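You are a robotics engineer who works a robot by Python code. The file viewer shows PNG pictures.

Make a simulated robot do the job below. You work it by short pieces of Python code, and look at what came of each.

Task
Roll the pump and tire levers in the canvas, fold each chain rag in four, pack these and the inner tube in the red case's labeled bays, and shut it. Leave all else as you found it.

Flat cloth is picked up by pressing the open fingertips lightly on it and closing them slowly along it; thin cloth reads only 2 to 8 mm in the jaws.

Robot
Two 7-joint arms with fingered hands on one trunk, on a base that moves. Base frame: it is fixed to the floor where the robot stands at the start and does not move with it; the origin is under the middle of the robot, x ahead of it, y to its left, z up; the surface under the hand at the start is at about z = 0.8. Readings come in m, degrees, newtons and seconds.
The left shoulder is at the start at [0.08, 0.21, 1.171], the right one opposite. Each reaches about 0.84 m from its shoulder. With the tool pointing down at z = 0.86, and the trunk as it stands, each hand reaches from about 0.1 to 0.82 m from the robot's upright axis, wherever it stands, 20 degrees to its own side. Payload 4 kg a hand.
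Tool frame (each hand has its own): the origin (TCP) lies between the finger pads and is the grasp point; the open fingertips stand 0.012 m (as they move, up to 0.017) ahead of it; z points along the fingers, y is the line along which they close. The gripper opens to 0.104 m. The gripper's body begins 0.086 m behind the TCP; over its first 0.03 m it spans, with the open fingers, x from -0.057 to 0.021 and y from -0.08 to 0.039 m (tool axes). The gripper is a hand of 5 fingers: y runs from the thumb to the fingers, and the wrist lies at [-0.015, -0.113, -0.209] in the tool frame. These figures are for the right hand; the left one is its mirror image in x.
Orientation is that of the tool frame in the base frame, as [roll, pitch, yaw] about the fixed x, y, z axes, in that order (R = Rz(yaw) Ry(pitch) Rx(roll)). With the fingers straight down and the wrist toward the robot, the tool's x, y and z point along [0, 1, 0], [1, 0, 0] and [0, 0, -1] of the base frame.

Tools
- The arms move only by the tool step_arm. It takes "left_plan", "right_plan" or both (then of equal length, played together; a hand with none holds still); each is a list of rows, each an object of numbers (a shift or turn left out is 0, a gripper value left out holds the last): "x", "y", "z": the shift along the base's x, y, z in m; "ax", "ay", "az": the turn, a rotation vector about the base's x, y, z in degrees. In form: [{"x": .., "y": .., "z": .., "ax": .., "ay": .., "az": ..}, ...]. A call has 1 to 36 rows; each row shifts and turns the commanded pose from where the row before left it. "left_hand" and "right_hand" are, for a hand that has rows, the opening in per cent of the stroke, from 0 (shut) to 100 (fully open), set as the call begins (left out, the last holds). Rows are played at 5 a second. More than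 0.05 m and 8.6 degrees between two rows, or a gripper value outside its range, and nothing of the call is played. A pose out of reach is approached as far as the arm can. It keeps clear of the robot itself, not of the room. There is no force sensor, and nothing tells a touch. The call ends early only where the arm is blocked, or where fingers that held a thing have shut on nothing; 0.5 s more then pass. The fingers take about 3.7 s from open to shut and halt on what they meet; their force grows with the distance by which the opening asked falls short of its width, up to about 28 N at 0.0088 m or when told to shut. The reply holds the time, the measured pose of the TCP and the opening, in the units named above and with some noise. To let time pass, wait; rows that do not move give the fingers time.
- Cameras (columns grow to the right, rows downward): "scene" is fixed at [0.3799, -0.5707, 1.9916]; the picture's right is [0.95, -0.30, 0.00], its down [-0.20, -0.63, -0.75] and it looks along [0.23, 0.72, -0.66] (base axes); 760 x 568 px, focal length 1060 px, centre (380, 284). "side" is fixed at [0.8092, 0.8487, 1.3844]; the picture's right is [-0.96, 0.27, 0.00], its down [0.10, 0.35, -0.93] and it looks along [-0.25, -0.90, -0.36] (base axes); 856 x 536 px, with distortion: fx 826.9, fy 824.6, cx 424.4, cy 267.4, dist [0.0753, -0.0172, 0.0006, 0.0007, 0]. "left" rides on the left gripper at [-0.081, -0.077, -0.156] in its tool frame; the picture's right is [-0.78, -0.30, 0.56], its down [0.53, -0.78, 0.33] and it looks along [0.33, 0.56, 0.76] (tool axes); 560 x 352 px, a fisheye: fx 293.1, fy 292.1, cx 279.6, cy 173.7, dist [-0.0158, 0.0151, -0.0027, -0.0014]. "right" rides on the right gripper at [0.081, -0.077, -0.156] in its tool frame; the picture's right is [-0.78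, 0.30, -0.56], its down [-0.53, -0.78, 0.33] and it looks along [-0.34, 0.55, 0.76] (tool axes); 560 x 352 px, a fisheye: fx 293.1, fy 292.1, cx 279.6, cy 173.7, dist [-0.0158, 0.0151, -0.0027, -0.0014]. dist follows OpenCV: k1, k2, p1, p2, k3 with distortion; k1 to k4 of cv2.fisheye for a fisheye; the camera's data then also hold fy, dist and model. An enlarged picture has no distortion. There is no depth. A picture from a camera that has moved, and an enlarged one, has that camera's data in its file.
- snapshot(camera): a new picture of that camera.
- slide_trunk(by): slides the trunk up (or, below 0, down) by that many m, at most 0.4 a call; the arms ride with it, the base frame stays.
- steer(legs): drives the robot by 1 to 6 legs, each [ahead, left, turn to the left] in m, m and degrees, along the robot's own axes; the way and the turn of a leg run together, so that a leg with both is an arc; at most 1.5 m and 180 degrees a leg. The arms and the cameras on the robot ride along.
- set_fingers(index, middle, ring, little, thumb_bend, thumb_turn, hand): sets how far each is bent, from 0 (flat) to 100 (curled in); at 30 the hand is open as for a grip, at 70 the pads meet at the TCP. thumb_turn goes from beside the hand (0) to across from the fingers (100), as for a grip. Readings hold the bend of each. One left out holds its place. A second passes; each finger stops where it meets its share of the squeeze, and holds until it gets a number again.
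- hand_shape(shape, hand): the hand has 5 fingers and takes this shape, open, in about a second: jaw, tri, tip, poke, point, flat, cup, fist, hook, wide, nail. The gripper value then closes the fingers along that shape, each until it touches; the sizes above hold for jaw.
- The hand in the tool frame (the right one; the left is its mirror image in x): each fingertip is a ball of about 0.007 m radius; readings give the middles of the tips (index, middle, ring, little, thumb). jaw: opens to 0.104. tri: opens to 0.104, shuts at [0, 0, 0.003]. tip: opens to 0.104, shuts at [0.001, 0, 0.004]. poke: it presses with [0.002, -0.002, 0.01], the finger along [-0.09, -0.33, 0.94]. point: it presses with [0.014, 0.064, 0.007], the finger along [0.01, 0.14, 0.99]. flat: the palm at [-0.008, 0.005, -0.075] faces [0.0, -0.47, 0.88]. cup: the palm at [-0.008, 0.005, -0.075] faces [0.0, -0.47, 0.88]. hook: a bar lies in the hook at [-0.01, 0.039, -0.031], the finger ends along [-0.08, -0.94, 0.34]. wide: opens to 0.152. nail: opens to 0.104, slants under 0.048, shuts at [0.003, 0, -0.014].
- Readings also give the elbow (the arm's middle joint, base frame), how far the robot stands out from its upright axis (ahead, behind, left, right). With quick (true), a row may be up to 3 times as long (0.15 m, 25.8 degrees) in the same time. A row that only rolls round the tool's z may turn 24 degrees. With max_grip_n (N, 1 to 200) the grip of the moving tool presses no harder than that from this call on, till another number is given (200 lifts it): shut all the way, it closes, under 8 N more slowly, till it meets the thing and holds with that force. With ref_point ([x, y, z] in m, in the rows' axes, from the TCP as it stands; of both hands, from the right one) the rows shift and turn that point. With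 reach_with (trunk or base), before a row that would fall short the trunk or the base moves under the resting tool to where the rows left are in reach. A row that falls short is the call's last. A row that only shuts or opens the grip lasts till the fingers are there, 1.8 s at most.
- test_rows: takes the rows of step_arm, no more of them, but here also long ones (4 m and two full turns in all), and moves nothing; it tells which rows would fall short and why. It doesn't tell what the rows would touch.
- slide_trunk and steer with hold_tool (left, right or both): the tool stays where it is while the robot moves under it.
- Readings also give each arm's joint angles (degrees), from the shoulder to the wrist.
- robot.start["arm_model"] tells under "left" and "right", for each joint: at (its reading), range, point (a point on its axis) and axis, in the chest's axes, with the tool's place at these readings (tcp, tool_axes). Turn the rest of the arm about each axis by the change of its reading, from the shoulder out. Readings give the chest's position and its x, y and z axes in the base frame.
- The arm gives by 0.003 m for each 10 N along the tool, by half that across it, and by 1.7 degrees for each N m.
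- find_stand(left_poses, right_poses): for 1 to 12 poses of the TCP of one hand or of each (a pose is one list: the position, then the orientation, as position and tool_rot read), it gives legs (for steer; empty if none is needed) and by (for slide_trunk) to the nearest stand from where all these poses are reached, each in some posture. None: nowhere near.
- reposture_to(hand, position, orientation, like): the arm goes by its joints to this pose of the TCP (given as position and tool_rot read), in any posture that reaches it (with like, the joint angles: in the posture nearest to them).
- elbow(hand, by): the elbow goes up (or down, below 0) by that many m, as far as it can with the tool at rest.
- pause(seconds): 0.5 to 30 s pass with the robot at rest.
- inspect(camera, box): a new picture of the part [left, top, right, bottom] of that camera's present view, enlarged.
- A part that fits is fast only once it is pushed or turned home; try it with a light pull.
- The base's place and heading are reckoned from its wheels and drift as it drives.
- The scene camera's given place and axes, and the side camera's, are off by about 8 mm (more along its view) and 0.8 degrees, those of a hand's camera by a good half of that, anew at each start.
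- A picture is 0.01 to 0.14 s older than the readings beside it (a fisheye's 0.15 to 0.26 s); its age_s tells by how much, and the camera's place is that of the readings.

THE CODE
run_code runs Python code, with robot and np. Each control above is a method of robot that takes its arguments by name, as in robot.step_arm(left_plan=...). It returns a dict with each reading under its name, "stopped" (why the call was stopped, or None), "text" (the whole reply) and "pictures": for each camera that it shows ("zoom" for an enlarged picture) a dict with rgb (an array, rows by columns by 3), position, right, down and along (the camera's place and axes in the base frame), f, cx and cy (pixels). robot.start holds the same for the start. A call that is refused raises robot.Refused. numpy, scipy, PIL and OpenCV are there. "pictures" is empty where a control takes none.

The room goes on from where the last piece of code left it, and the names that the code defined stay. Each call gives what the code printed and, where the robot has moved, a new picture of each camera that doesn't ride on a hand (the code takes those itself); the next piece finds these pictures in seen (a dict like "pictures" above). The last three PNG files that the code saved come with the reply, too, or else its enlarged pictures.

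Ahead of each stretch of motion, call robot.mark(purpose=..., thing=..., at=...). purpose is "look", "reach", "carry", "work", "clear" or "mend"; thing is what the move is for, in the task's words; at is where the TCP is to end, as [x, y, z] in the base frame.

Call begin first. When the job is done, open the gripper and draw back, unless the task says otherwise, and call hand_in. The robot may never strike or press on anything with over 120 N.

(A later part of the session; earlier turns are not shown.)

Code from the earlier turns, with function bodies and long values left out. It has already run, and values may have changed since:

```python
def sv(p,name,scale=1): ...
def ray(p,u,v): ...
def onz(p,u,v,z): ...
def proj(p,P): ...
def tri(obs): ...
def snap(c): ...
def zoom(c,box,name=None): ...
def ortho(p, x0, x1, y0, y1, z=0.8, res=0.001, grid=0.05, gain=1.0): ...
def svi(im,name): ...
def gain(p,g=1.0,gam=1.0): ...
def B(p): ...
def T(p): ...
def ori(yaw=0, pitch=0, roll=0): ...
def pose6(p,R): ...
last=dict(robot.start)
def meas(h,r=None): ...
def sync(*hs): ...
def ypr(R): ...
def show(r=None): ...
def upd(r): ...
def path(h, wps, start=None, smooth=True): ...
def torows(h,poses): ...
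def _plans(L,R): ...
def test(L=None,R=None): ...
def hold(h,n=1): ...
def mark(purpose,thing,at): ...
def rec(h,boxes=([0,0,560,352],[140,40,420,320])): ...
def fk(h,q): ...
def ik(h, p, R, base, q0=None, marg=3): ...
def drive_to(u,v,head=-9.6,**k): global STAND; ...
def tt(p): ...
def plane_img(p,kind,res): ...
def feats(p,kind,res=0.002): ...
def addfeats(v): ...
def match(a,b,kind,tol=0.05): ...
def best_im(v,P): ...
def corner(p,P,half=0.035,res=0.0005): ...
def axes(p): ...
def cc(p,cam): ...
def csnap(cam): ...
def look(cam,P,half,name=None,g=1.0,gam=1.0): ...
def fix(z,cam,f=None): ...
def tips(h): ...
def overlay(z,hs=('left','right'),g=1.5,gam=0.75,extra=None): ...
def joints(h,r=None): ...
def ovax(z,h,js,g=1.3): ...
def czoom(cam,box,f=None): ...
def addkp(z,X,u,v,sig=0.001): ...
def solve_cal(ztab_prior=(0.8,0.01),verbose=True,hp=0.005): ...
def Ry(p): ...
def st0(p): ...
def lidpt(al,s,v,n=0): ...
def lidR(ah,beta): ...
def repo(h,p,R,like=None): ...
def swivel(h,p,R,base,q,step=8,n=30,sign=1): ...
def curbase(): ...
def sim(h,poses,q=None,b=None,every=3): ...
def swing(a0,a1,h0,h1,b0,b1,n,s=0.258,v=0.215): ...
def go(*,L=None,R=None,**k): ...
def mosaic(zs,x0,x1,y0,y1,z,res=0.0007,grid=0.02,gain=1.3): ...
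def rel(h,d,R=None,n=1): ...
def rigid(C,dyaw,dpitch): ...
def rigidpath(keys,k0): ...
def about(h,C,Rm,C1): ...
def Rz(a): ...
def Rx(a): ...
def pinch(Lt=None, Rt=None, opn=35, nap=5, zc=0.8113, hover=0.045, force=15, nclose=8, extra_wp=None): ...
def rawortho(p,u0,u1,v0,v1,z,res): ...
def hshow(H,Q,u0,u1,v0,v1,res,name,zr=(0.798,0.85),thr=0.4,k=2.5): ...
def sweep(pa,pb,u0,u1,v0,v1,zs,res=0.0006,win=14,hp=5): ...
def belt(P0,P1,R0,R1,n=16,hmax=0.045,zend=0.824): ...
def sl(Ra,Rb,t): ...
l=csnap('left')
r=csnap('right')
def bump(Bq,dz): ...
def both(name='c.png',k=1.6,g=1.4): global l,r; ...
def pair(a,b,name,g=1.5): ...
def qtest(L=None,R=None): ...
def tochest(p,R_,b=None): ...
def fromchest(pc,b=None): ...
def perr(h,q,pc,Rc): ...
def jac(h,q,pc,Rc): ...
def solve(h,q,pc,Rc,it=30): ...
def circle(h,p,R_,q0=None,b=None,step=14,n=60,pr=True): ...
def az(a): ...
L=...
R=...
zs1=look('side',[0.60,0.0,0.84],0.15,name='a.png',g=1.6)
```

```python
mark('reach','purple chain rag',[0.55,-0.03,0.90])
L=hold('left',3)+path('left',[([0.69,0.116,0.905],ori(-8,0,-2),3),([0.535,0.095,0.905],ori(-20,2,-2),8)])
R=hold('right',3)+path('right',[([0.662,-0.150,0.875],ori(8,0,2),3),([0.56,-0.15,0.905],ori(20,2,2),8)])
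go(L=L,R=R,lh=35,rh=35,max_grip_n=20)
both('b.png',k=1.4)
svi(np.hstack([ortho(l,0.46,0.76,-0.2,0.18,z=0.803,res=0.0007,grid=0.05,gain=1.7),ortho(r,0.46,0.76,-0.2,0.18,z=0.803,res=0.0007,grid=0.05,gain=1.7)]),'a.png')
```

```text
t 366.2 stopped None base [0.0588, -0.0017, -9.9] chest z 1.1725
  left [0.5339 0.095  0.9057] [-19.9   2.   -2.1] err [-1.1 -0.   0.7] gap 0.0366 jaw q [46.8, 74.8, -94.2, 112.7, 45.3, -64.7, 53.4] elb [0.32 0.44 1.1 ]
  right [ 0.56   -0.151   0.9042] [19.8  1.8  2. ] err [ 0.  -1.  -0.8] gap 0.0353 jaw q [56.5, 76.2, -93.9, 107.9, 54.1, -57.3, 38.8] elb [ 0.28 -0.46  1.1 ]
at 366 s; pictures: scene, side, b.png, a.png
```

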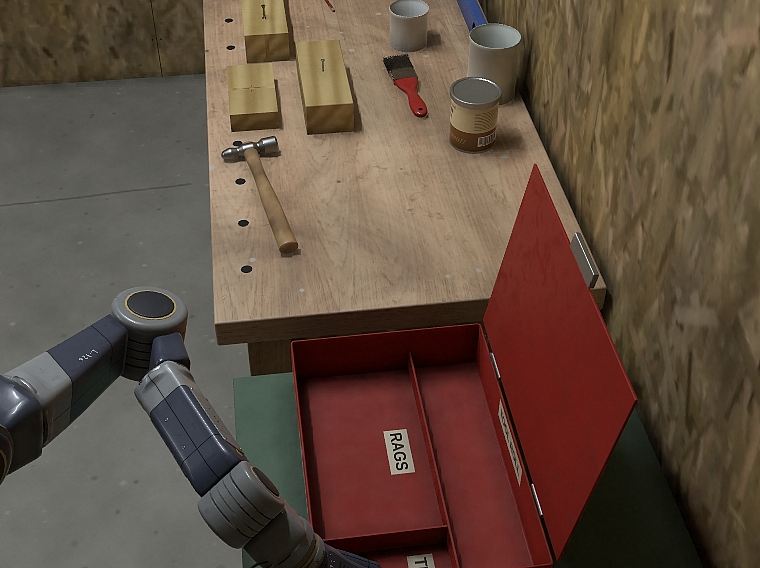

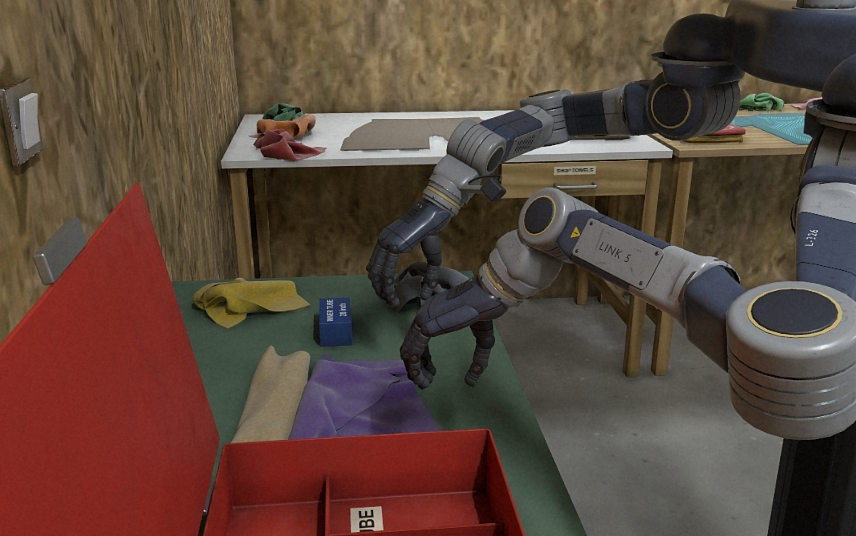

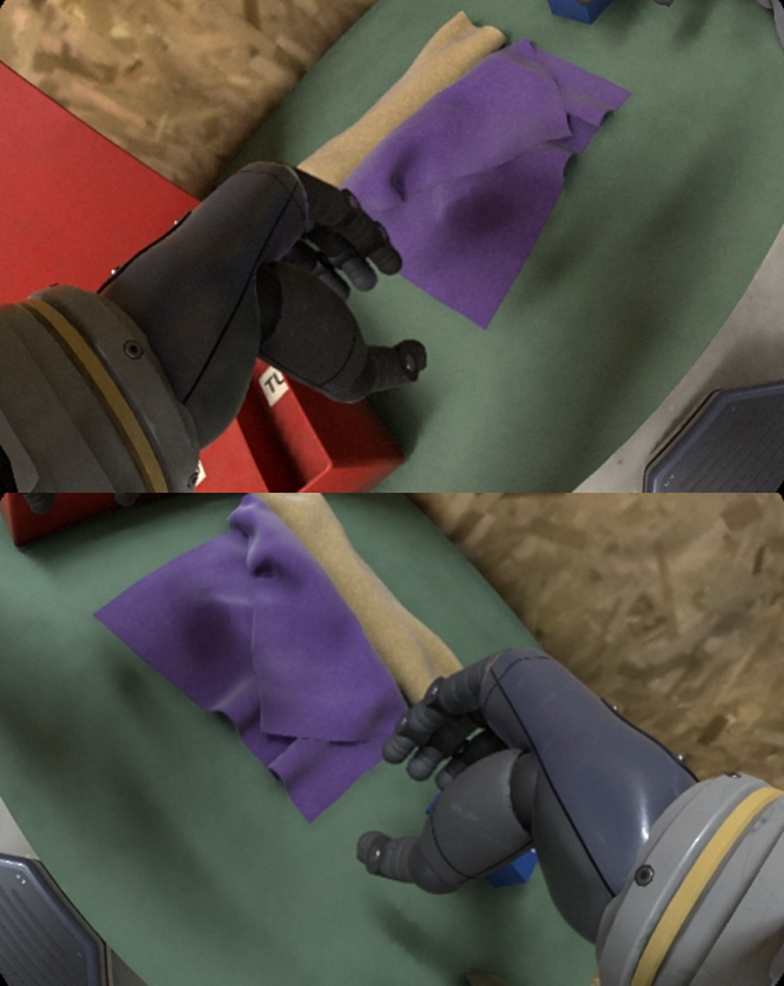

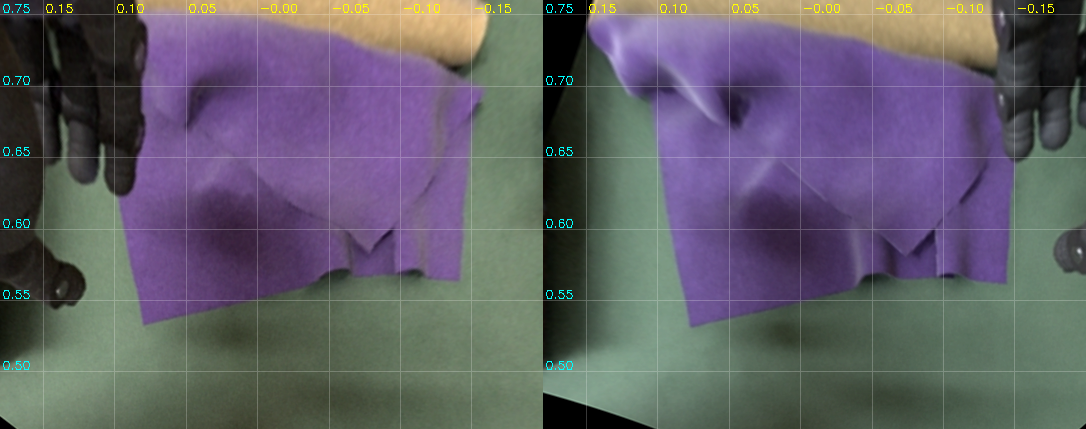

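```python
def corner_pose(h,C,a_in,toe=15,half=0.025,e_in=0.004,s_in=0.014,z=0.8105,roll=1):
    # C corner; a_in azimuth of the side edge (pointing into the cloth); thumb sits e_in inside the near edge, s_in inside the side edge
    sg=1 if h=='right' else -1
    f=az(a_in); inn=az(a_in+90*sg)
    th=np.array([C[0],C[1],0])+e_in*f+s_in*inn
    yaw=a_in+sg*toe
    P=th+half*az(yaw); P[2]=z
    return P,ori(yaw,0,sg*roll)
PL,RL=corner_pose('left',[0.532,0.078],14); PR,RR=corner_pose('right',[0.562,-0.143],-2)
print(PL,PR)
L=path('left',[(PL+[0,0,0.035],RL,4),(PL,RL,4)]); R=path('right',[(PR+[0,0,0.035],RR,4),(PR,RR,4)])
mark('reach','purple chain rag',(PL+PR)/2)
qtest(L,R)
go(L=L,R=R)
print(np.round(last['left_fingertips'],4).tolist()); print(np.round(last['right_fingertips'],4).tolist())
a=look('left',PL,0.05); b=look('right',PR,0.05); pair(a,b,'a.png',g=1.8)
go(L=hold('left',10),R=hold('right',10),lh=0,rh=0,max_grip_n=7.5)
a=look('left',PL,0.05); b=look('right',PR,0.05); pair(a,b,'b.png',g=1.8)
```

```text
[0.5643 0.0649 0.8105] [ 0.5908 -0.1235  0.8105]
every row is in reach
t 368.3 stopped None base [0.0588, -0.0017, -9.9] chest z 1.173
  left [0.5626 0.0642 0.8125] [-1.  -0.1 -1.3] err [-1.7 -0.7  2. ] gap 0.0369 jaw q [31.4, 63.6, -99.9, 96.9, 26.8, -71.6, 76.6] elb [0.36 0.37 1.04]
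  right [ 0.5905 -0.1244  0.8126] [13.1  0.5  0.9] err [-0.3 -0.8  2.1] gap 0.0353 jaw q [45.9, 65.3, -100.1, 94.6, 36.9, -54.9, 49.9] elb [ 0.31 -0.42  1.05]
[[-0.0062, 0.0248, 0.0037], [0.0105, 0.0255, 0.0034], [0.0282, 0.0264, -0.0003], [0.0418, 0.028, -0.0127], [0.0001, -0.0263, 0.0024]]
[[0.0055, 0.0247, 0.0036], [-0.0111, 0.0249, 0.0039], [-0.0276, 0.0252, -0.0001], [-0.0428, 0.0275, -0.0117], [-0.0002, -0.0268, 0.003]]
t 372.4 stopped None base [0.0588, -0.0017, -9.9] chest z 1.1728
  left [0.5626 0.0641 0.8133] [-0.9 -0.2 -1.4] err [-1.7 -0.8  2.8] gap 0.0 jaw q [31.4, 63.7, -99.7, 96.9, 27.1, -71.6, 76.5] elb [0.36 0.37 1.04]
  right [ 0.5905 -0.124   0.8131] [13.1  0.3  1. ] err [-0.3 -0.4  2.6] gap 0.0 jaw q [45.7, 65.4, -100.0, 94.5, 37.3, -55.0, 49.8] elb [ 0.31 -0.42  1.05]
at 373 s; pictures: scene, side, a.png, b.png
```

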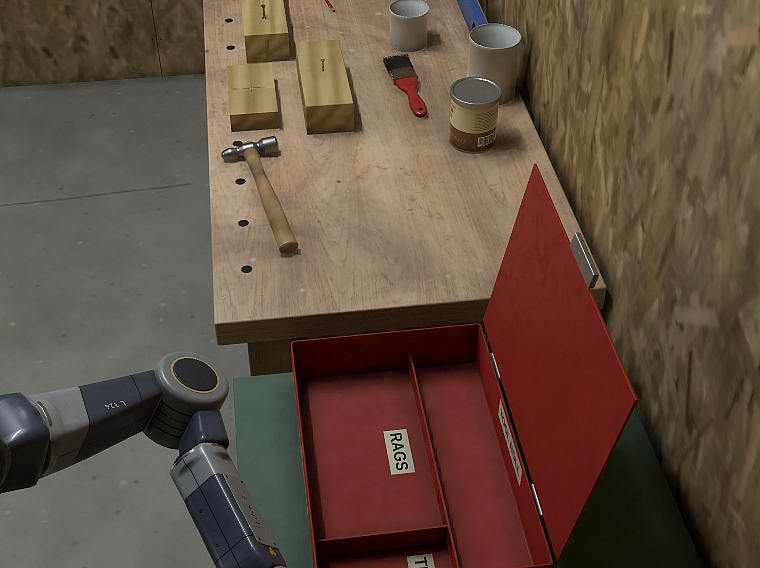

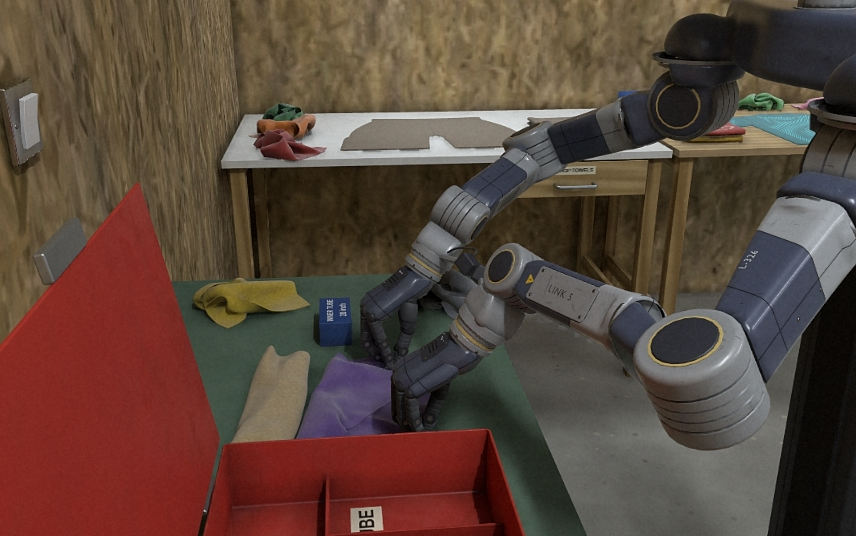

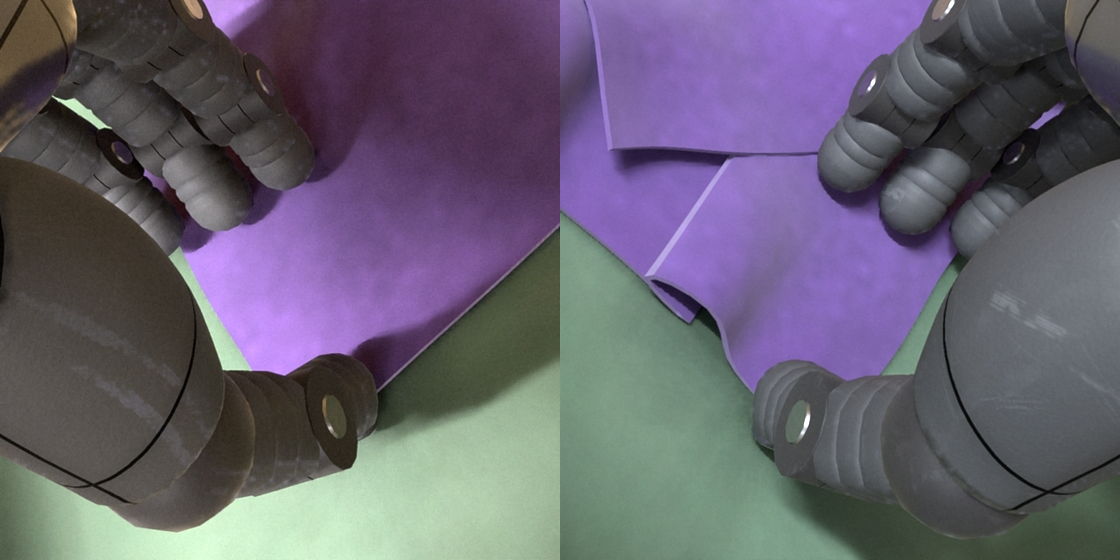

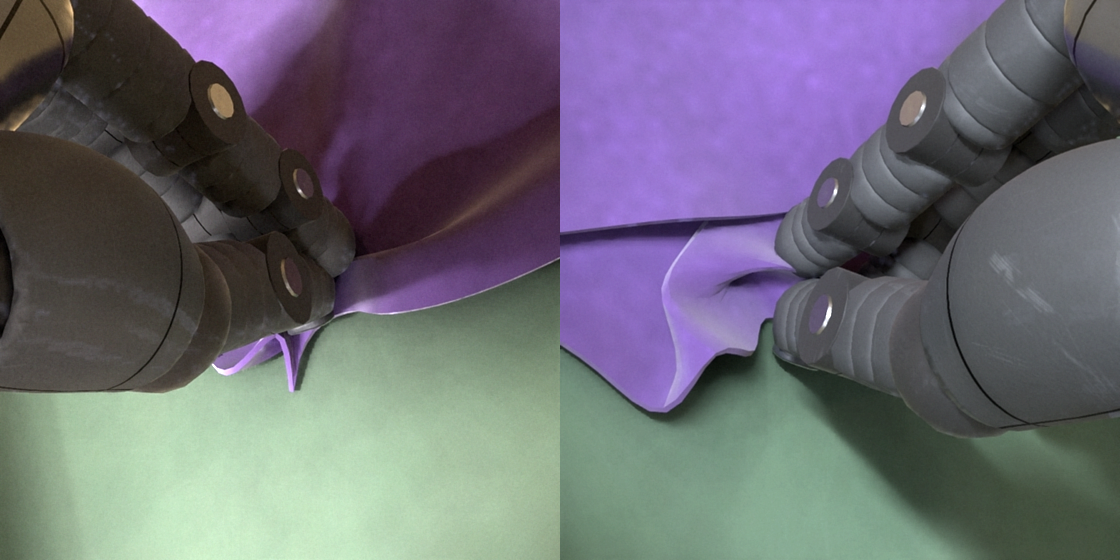

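```python
mark('carry','purple chain rag',[0.55,0.0,1.11])
L=path('left',[([0.572,0.082,0.87],ori(-8,2,-1),5),([0.575,0.095,0.93],ori(-12,5,-1),3)])
R=path('right',[([0.585,-0.125,0.87],ori(14,2,1),5),([0.578,-0.125,0.93],ori(14,5,1),3)])
go(L=L,R=R,lh=0,rh=0,max_grip_n=15)
both('b.png',k=1.4); look('side',[0.60,0.0,0.88],0.14,name='a.png',g=1.6)
```

```text
t 374.7 stopped None base [0.0588, -0.0017, -9.9] chest z 1.1723
  left [0.574  0.0951 0.9307] [-12.3   4.8  -0.9] err [-1.   0.1  0.7] gap 0.0 jaw q [41.2, 77.6, -90.3, 107.9, 43.1, -69.3, 60.1] elb [0.35 0.42 1.11]
  right [ 0.5776 -0.1261  0.9299] [14.   5.   1.1] err [-0.4 -1.1 -0.1] gap 0.0 jaw q [49.5, 76.4, -89.8, 108.2, 46.7, -64.3, 50.4] elb [ 0.31 -0.44  1.1 ]
at 375 s; pictures: scene, side, b.png, a.png
```

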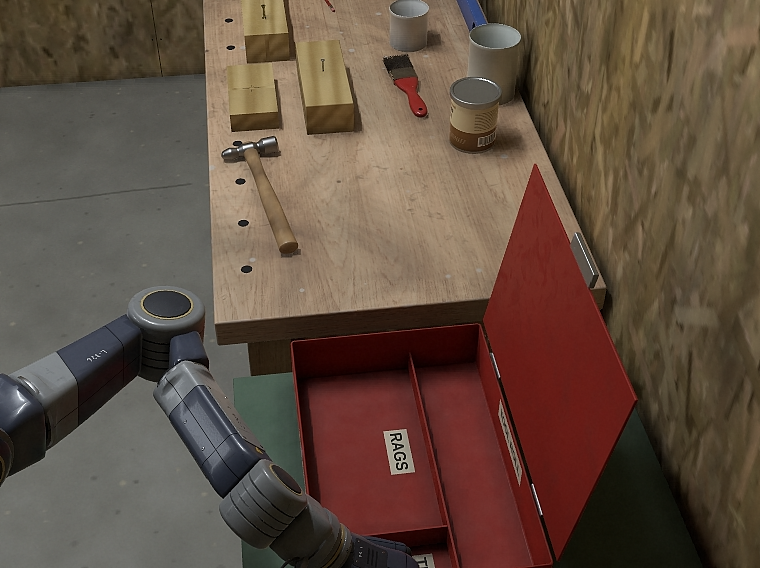

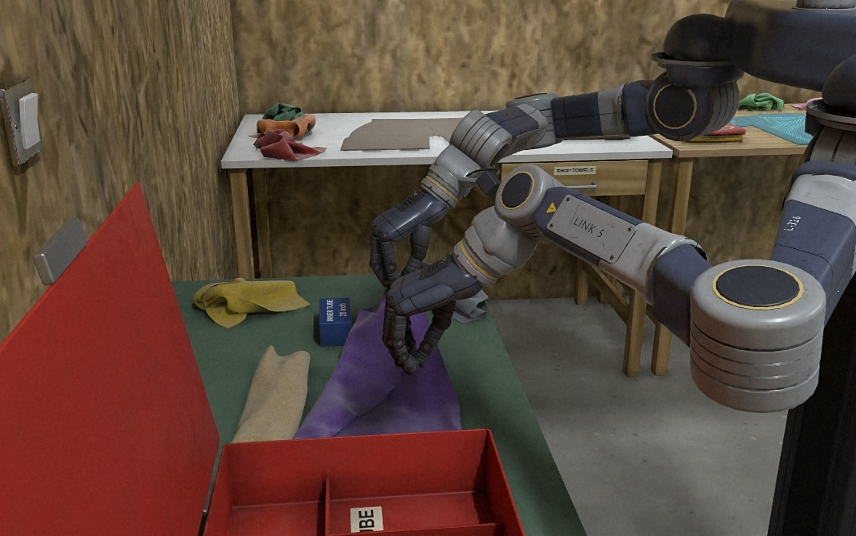

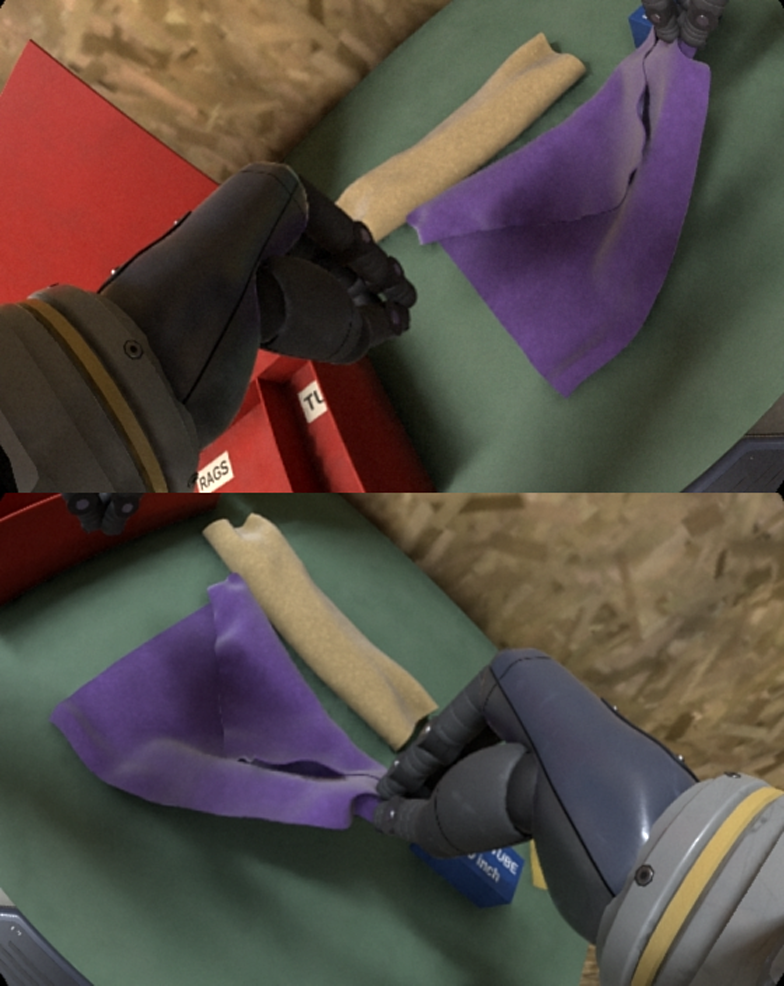

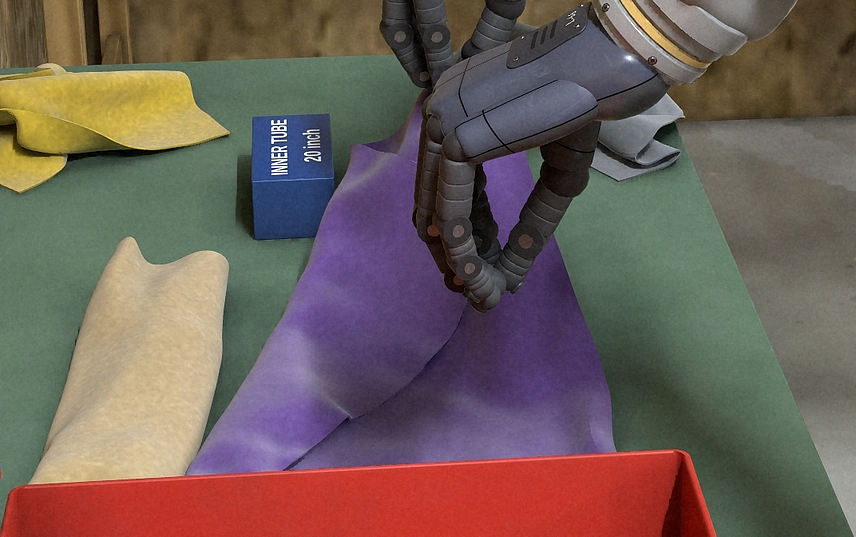

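```python
a=look('left',[0.53,0.03,0.803],0.07,g=1.8,name='a.png'); b=look('right',[0.53,0.03,0.803],0.07,g=1.8)
svi(np.hstack([ortho(a,0.47,0.62,-0.05,0.10,z=0.803,res=0.0003,grid=0.02,gain=1.8),ortho(b,0.47,0.62,-0.05,0.10,z=0.803,res=0.0003,grid=0.02,gain=1.8)]),'b.png')
```

```text
at 375 s; pictures: a.png, b.png
```

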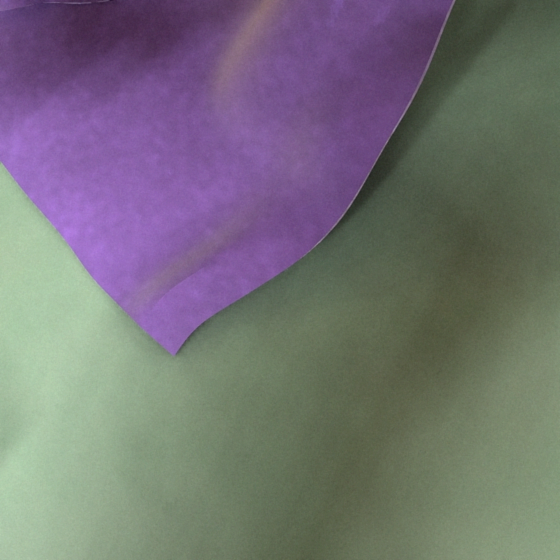

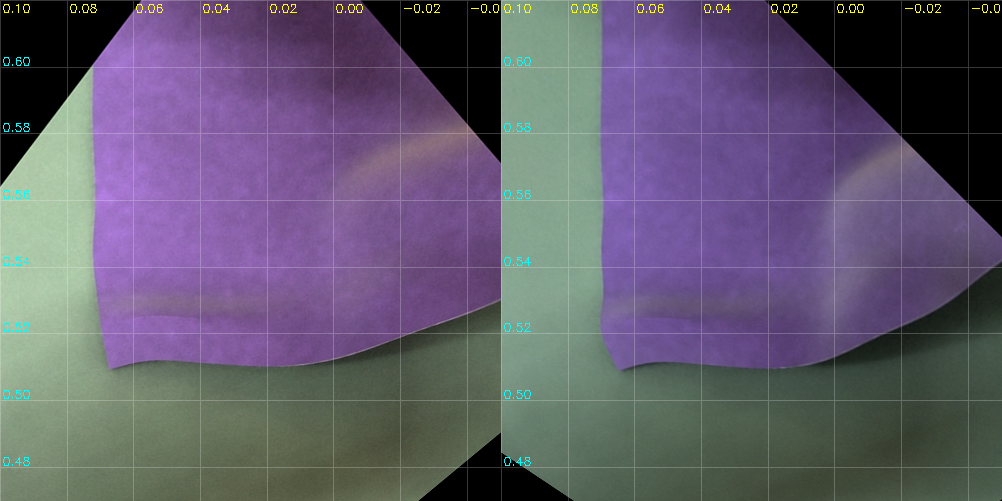

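```python
mark('mend','purple chain rag',[0.549,0.0415,0.8105])
PL=np.array([0.5495,0.0415,0.8105]); RL=ori(-25,1.5,-1)
L=path('left',[(PL+[0,0,0.04],RL,7),(PL,RL,4)])
go(L=L,lh=48,max_grip_n=20)
print(np.round(last['left_fingertips'],4).tolist())
a=look('left',PL,0.055)
go(L=hold('left',13),lh=0,max_grip_n=7.5)
b=look('left',PL,0.055); pair(a,b,'a.png',g=1.8)
```

```text
t 377.7 stopped None base [0.0588, -0.0017, -9.9] chest z 1.1735
  left [0.5475 0.0402 0.813 ] [-25.1   1.4  -1.2] err [-2.  -1.3  2.5] gap 0.0493 jaw q [35.7, 65.7, -103.2, 98.6, 33.6, -54.9, 54.8] elb [0.35 0.39 1.05]
  right [ 0.5769 -0.1261  0.9298] [14.1  5.   1.1] err [-1.1 -1.1 -0.2] gap 0.0 jaw q [49.5, 76.2, -90.0, 108.2, 46.4, -64.2, 50.4] elb [ 0.31 -0.44  1.1 ]
[[-0.0056, 0.0318, 0.0045], [0.011, 0.0319, 0.0052], [0.0285, 0.0316, 0.0006], [0.0432, 0.0345, -0.0121], [0.0013, -0.032, 0.0033]]
t 382.7 stopped None base [0.0588, -0.0017, -9.9] chest z 1.1734
  left [0.5482 0.0406 0.8135] [-25.1   1.5  -1.2] err [-1.3 -0.9  3. ] gap 0.0 jaw q [35.8, 65.8, -103.1, 98.6, 33.5, -54.8, 54.8] elb [0.35 0.39 1.05]
  right [ 0.5771 -0.126   0.9297] [14.1  5.   1.1] err [-0.9 -1.  -0.3] gap 0.0 jaw q [49.4, 76.2, -90.0, 108.1, 46.5, -64.2, 50.4] elb [ 0.31 -0.44  1.1 ]
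at 383 s; pictures: scene, side, a.png
```

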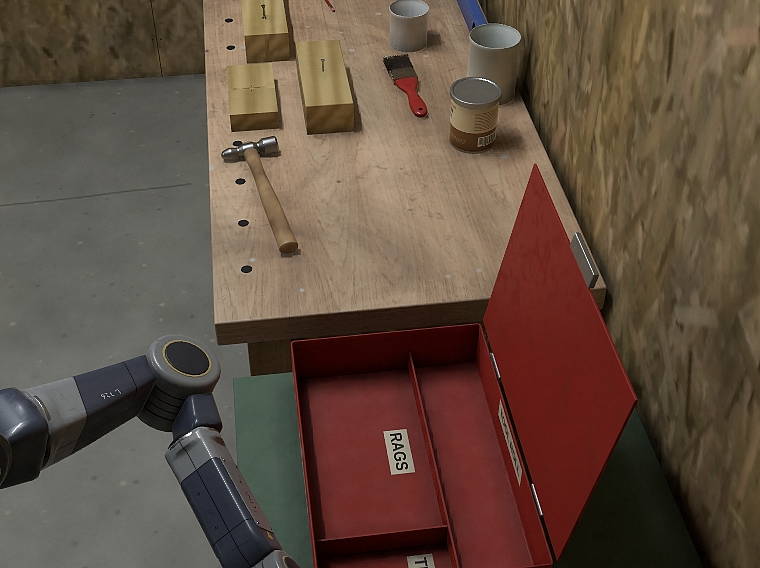

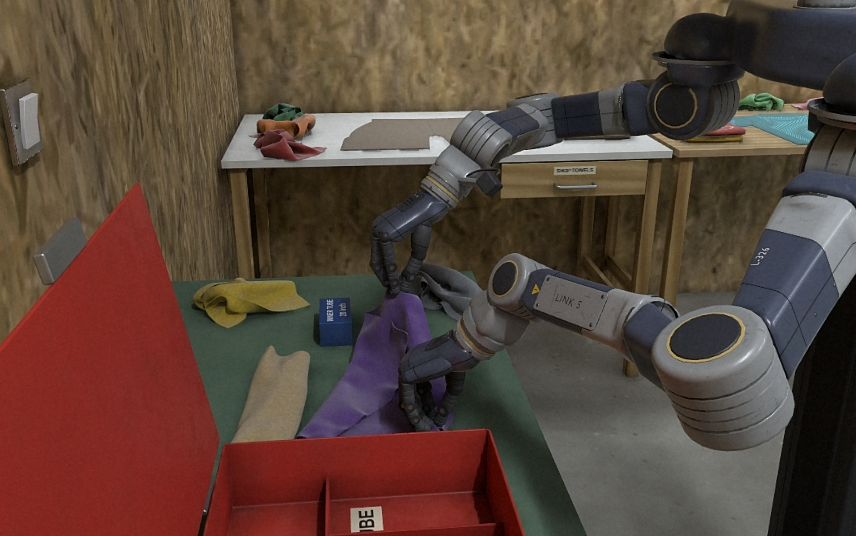

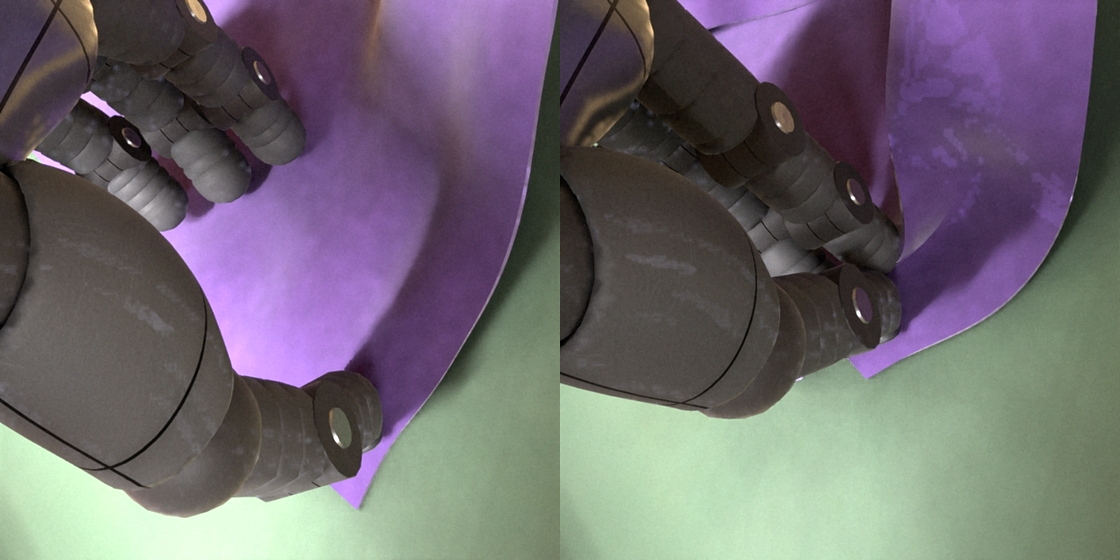

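```python
mark('carry','purple chain rag',[0.56,0.07,0.93])
go(L=path('left',[([0.553,0.05,0.85],ori(-22,2,-1),5)]),lh=0,max_grip_n=15)
a=look('left',[0.553,0.05,0.835],0.06); b=look('right',[0.553,0.05,0.835],0.08); pair(a,b,'a.png',g=1.8)
look('side',[0.553,0.04,0.84],0.07,name='b.png',g=1.8)
```

```text
t 384.5 stopped None base [0.0588, -0.0017, -9.9] chest z 1.173
  left [0.5522 0.0497 0.8506] [-22.    1.7  -1.1] err [-0.8 -0.3  0.6] gap 0.0 jaw q [36.4, 69.7, -99.3, 102.4, 37.2, -60.2, 56.4] elb [0.35 0.4  1.07]
  right [ 0.5774 -0.126   0.9296] [14.1  5.   1.1] err [-0.6 -1.  -0.4] gap 0.0 jaw q [49.5, 76.3, -89.9, 108.2, 46.5, -64.3, 50.4] elb [ 0.31 -0.44  1.1 ]
at 385 s; pictures: scene, side, a.png, b.png
```

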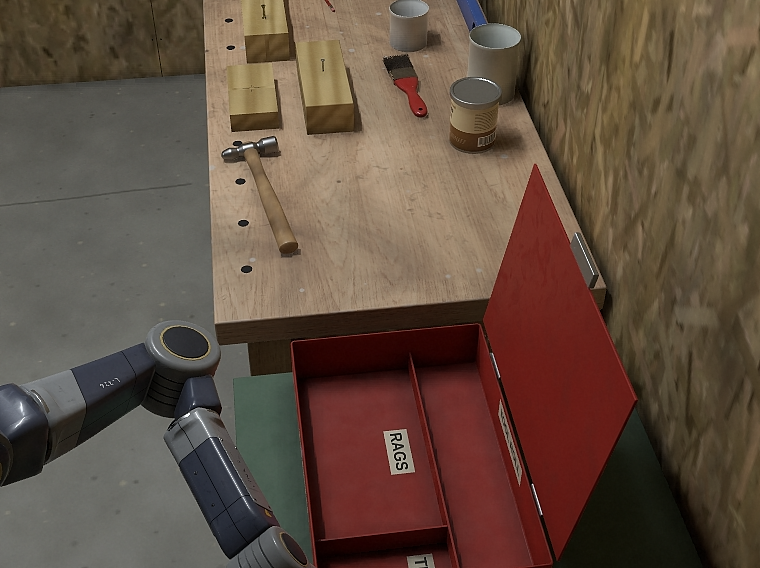

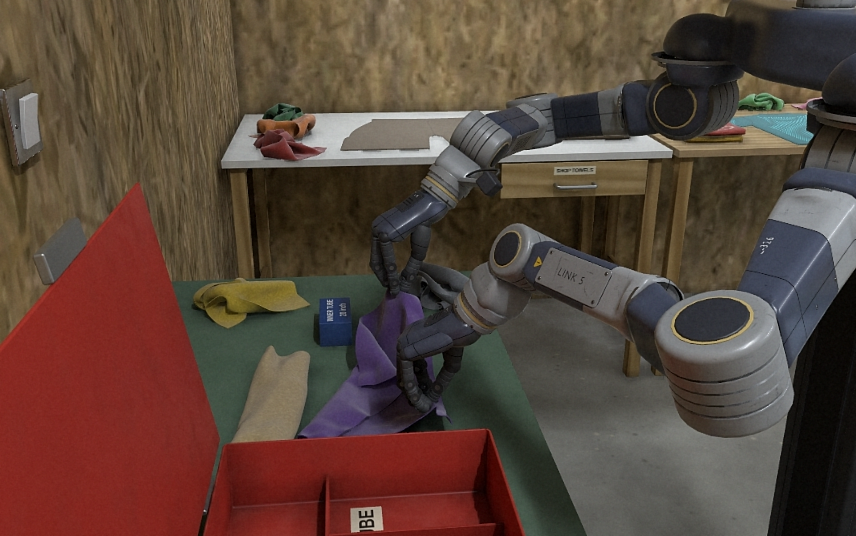

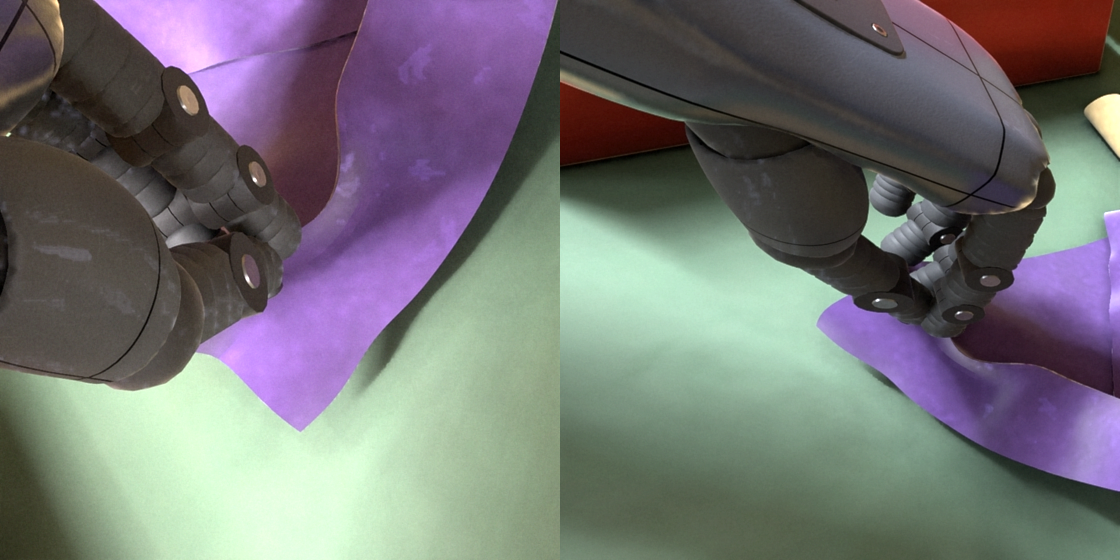

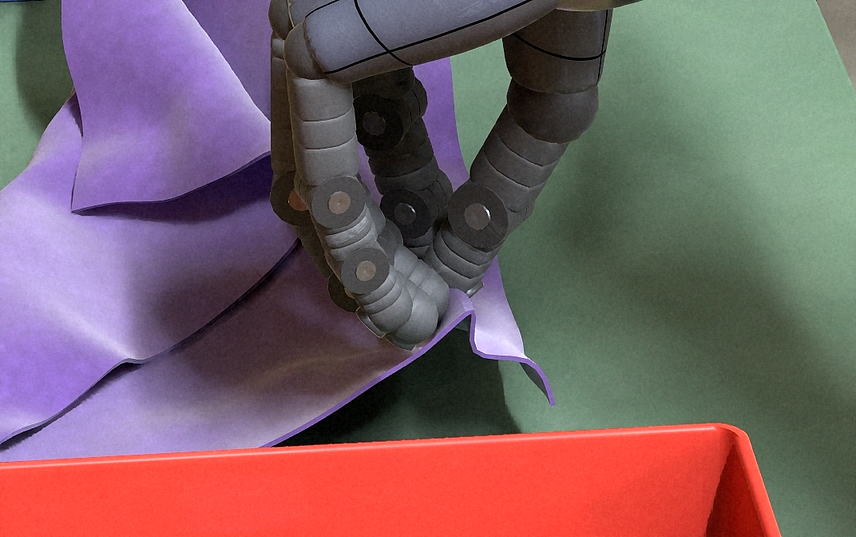

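```python
mark('carry','purple chain rag',[0.55,-0.01,1.10])
L=path('left',[([0.565,0.088,0.945],ori(-18,5,-1),6),([0.55,0.095,1.10],ori(-16,10,-1),9)])
R=path('right',[([0.57,-0.125,0.96],ori(14,6,1),6),([0.55,-0.12,1.10],ori(14,10,1),9)])
go(L=L+[L[-1]]*3,R=R+[R[-1]]*3)
both('b.png',k=1.4); zs1=look('side',[0.55,0.0,0.96],0.18,name='a.png',g=1.6)
```

```text
t 388.2 stopped None base [0.0588, -0.0017, -9.9] chest z 1.1759
  left [0.5497 0.0948 1.0994] [-16.1   9.6  -0.9] err [-0.3 -0.2 -0.6] gap 0.0 jaw q [43.1, 96.0, -67.7, 112.4, 66.8, -79.9, 54.4] elb [0.34 0.43 1.2 ]
  right [ 0.5497 -0.1211  1.0997] [13.9  9.8  0.8] err [-0.3 -1.1 -0.3] gap 0.0 jaw q [49.2, 94.4, -66.2, 113.8, 67.8, -79.4, 51.1] elb [ 0.32 -0.44  1.19]
at 389 s; pictures: scene, side, b.png, a.png
```

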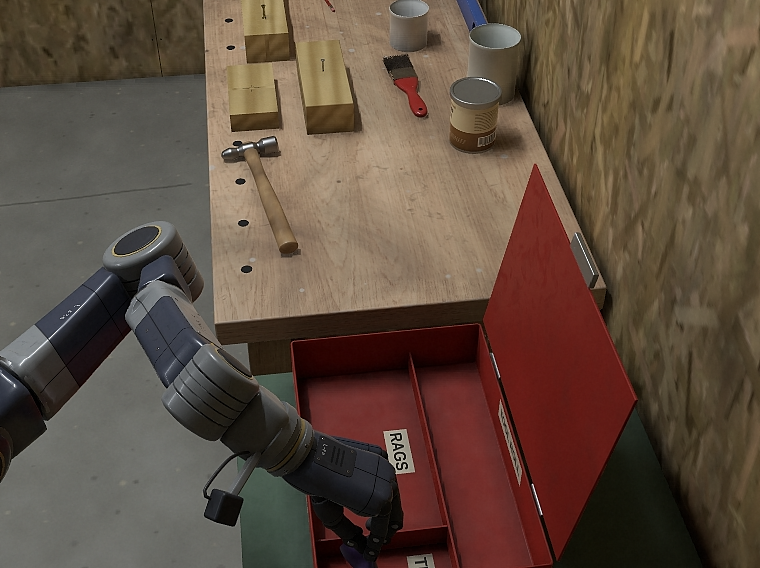

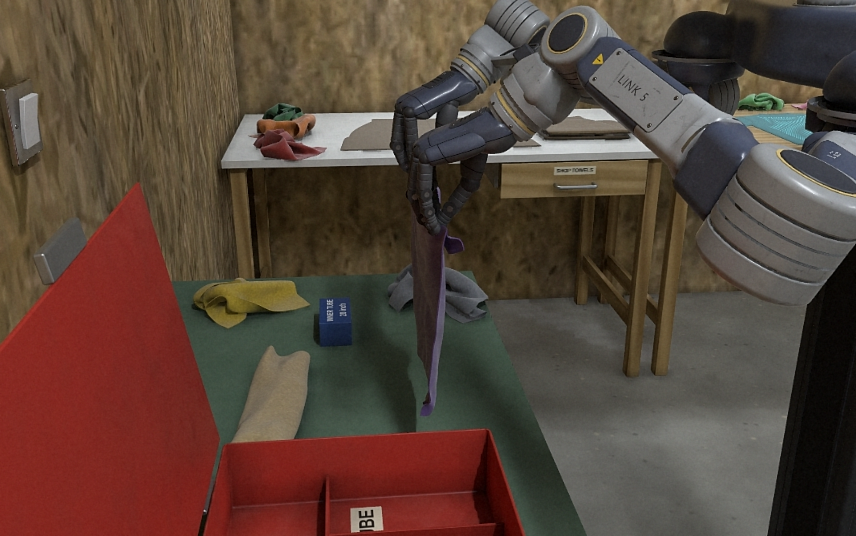

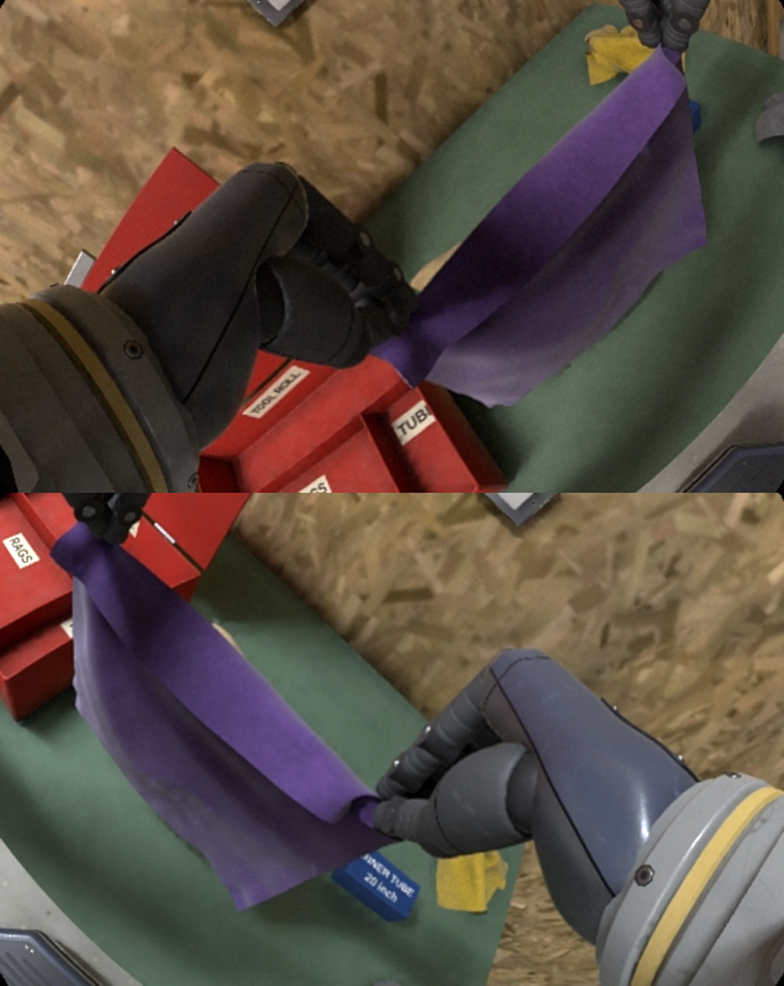

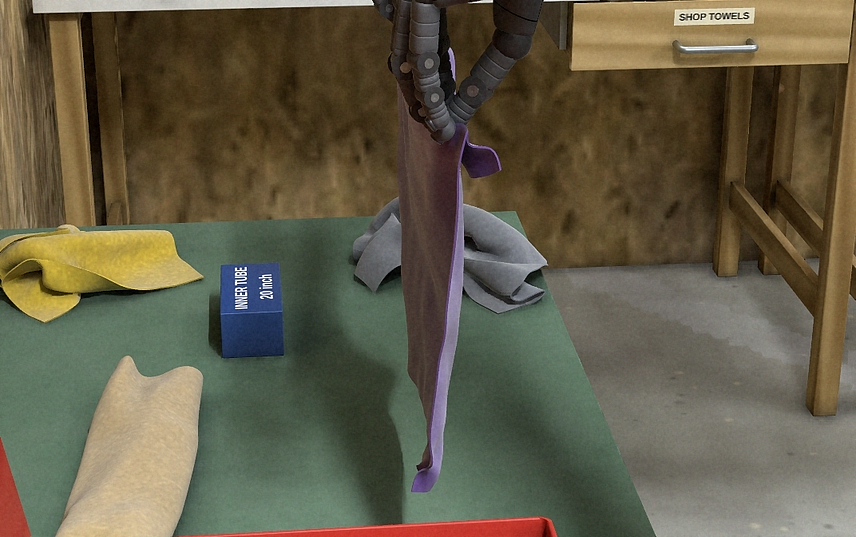

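```python
a=look('left',[0.55,0.10,0.86],0.06,g=2.0); b=look('right',[0.55,0.10,0.86],0.06,g=2.0); pair(a,b,'a.png',g=2.2)
c=look('side',[0.55,0.10,0.86],0.05,g=2.0,name='b.png')
print('R',tri([(l,707/1.4,243/1.4),(r,240/1.4,(909-493)/1.4)]))
print('T',tri([(l,492/1.4,405/1.4),(r,77/1.4,(705-493)/1.4),(zs1,415,490)]))
print('Lc tip',tri([(l,415/1.4,388/1.4),(r,51/1.4,(553-493)/1.4)]))
```

```text
R (array([ 0.5268, -0.1319,  0.8549]), array([0.0001, 0.0001]))
T (array([0.5647, 0.1284, 0.8655]), array([0.0066, 0.0111, 0.0083]))
Lc tip (array([0.5231, 0.1163, 1.0703]), array([0.0005, 0.0005]))
at 391 s; pictures: a.png, b.png
```

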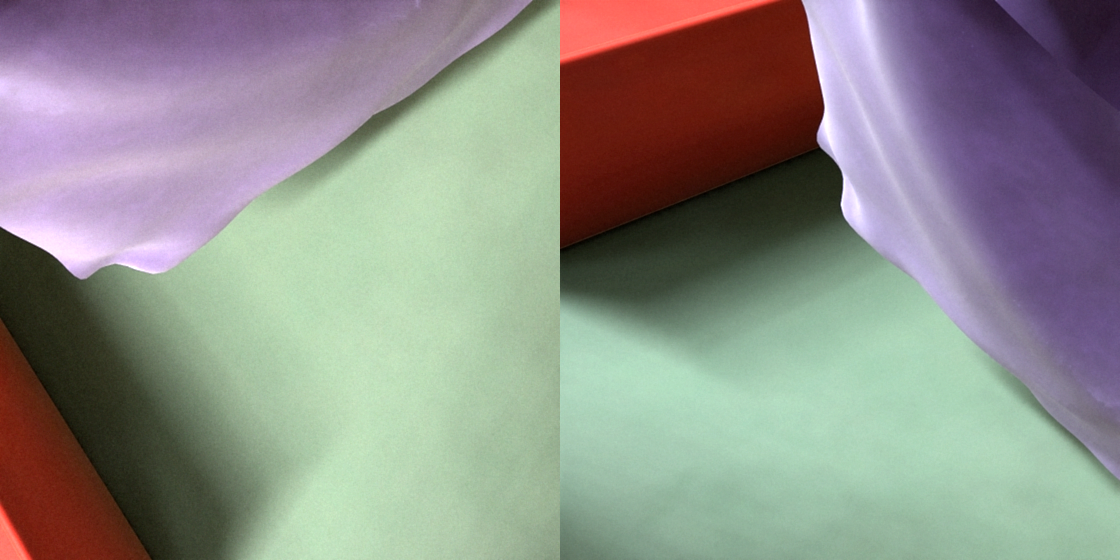

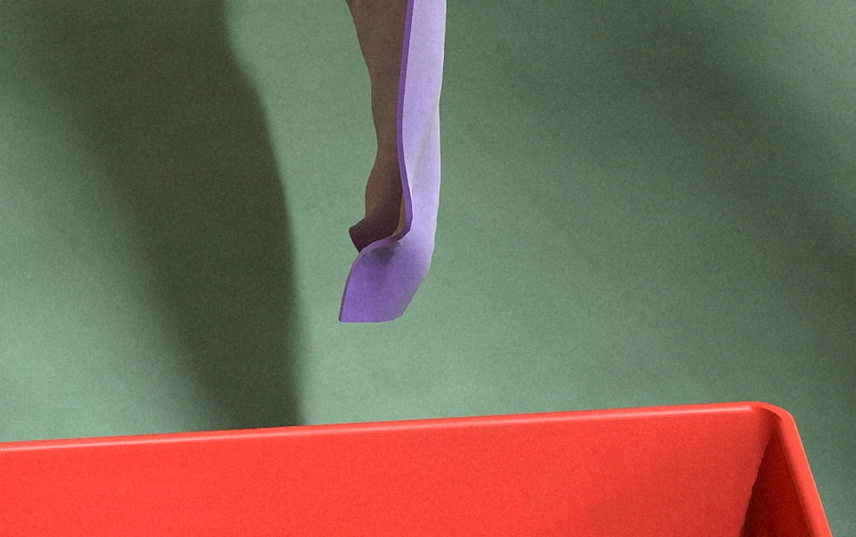

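```python
def lay_path(v_l,v_r,pts,yawL=-16,yawR=14):
    # pts: (u,z,pitch,n)
    L=path('left',[([u,v_l,z],ori(yawL,p,-1),n) for u,z,p,n in pts],smooth=False)
    R=path('right',[([u,v_r,z],ori(yawR,p,1),n) for u,z,p,n in pts],smooth=False)
    return L,R
vl,vr=0.083,-0.134
L,R=lay_path(vl,vr,[(0.505,1.078,8,3),(0.492,1.062,7,2),(0.52,1.04,6,2),(0.655,0.925,2,10),(0.668,0.912,0,2)])
qtest(L,R)
mark('work','purple chain rag',[0.668,-0.025,0.912])
go(L=L,R=R)
both('b.png',k=1.4); zs1=look('side',[0.60,-0.03,0.84],0.14,name='a.png',g=1.6)
svi(np.hstack([ortho(l,0.46,0.72,-0.2,0.18,z=0.803,res=0.0007,grid=0.05,gain=1.7),ortho(r,0.46,0.72,-0.2,0.18,z=0.803,res=0.0007,grid=0.05,gain=1.7)]),'c.png')
```

```text
every row is in reach
t 395.7 stopped None base [0.0588, -0.0017, -9.9] chest z 1.1735
  left [0.6671 0.0837 0.9119] [-16.2  -0.2  -1.3] err [-0.9  0.7 -0.1] gap 0.0 jaw q [29.7, 79.7, -88.2, 80.2, 57.4, -59.5, 40.8] elb [0.38 0.38 1.12]
  right [ 0.6675 -0.1348  0.9117] [14.1  0.2  0.8] err [-0.5 -0.8 -0.3] gap 0.0 jaw q [38.1, 77.9, -86.8, 82.6, 57.7, -59.3, 35.3] elb [ 0.35 -0.4   1.11]
at 396 s; pictures: scene, side, b.png, a.png, c.png
```

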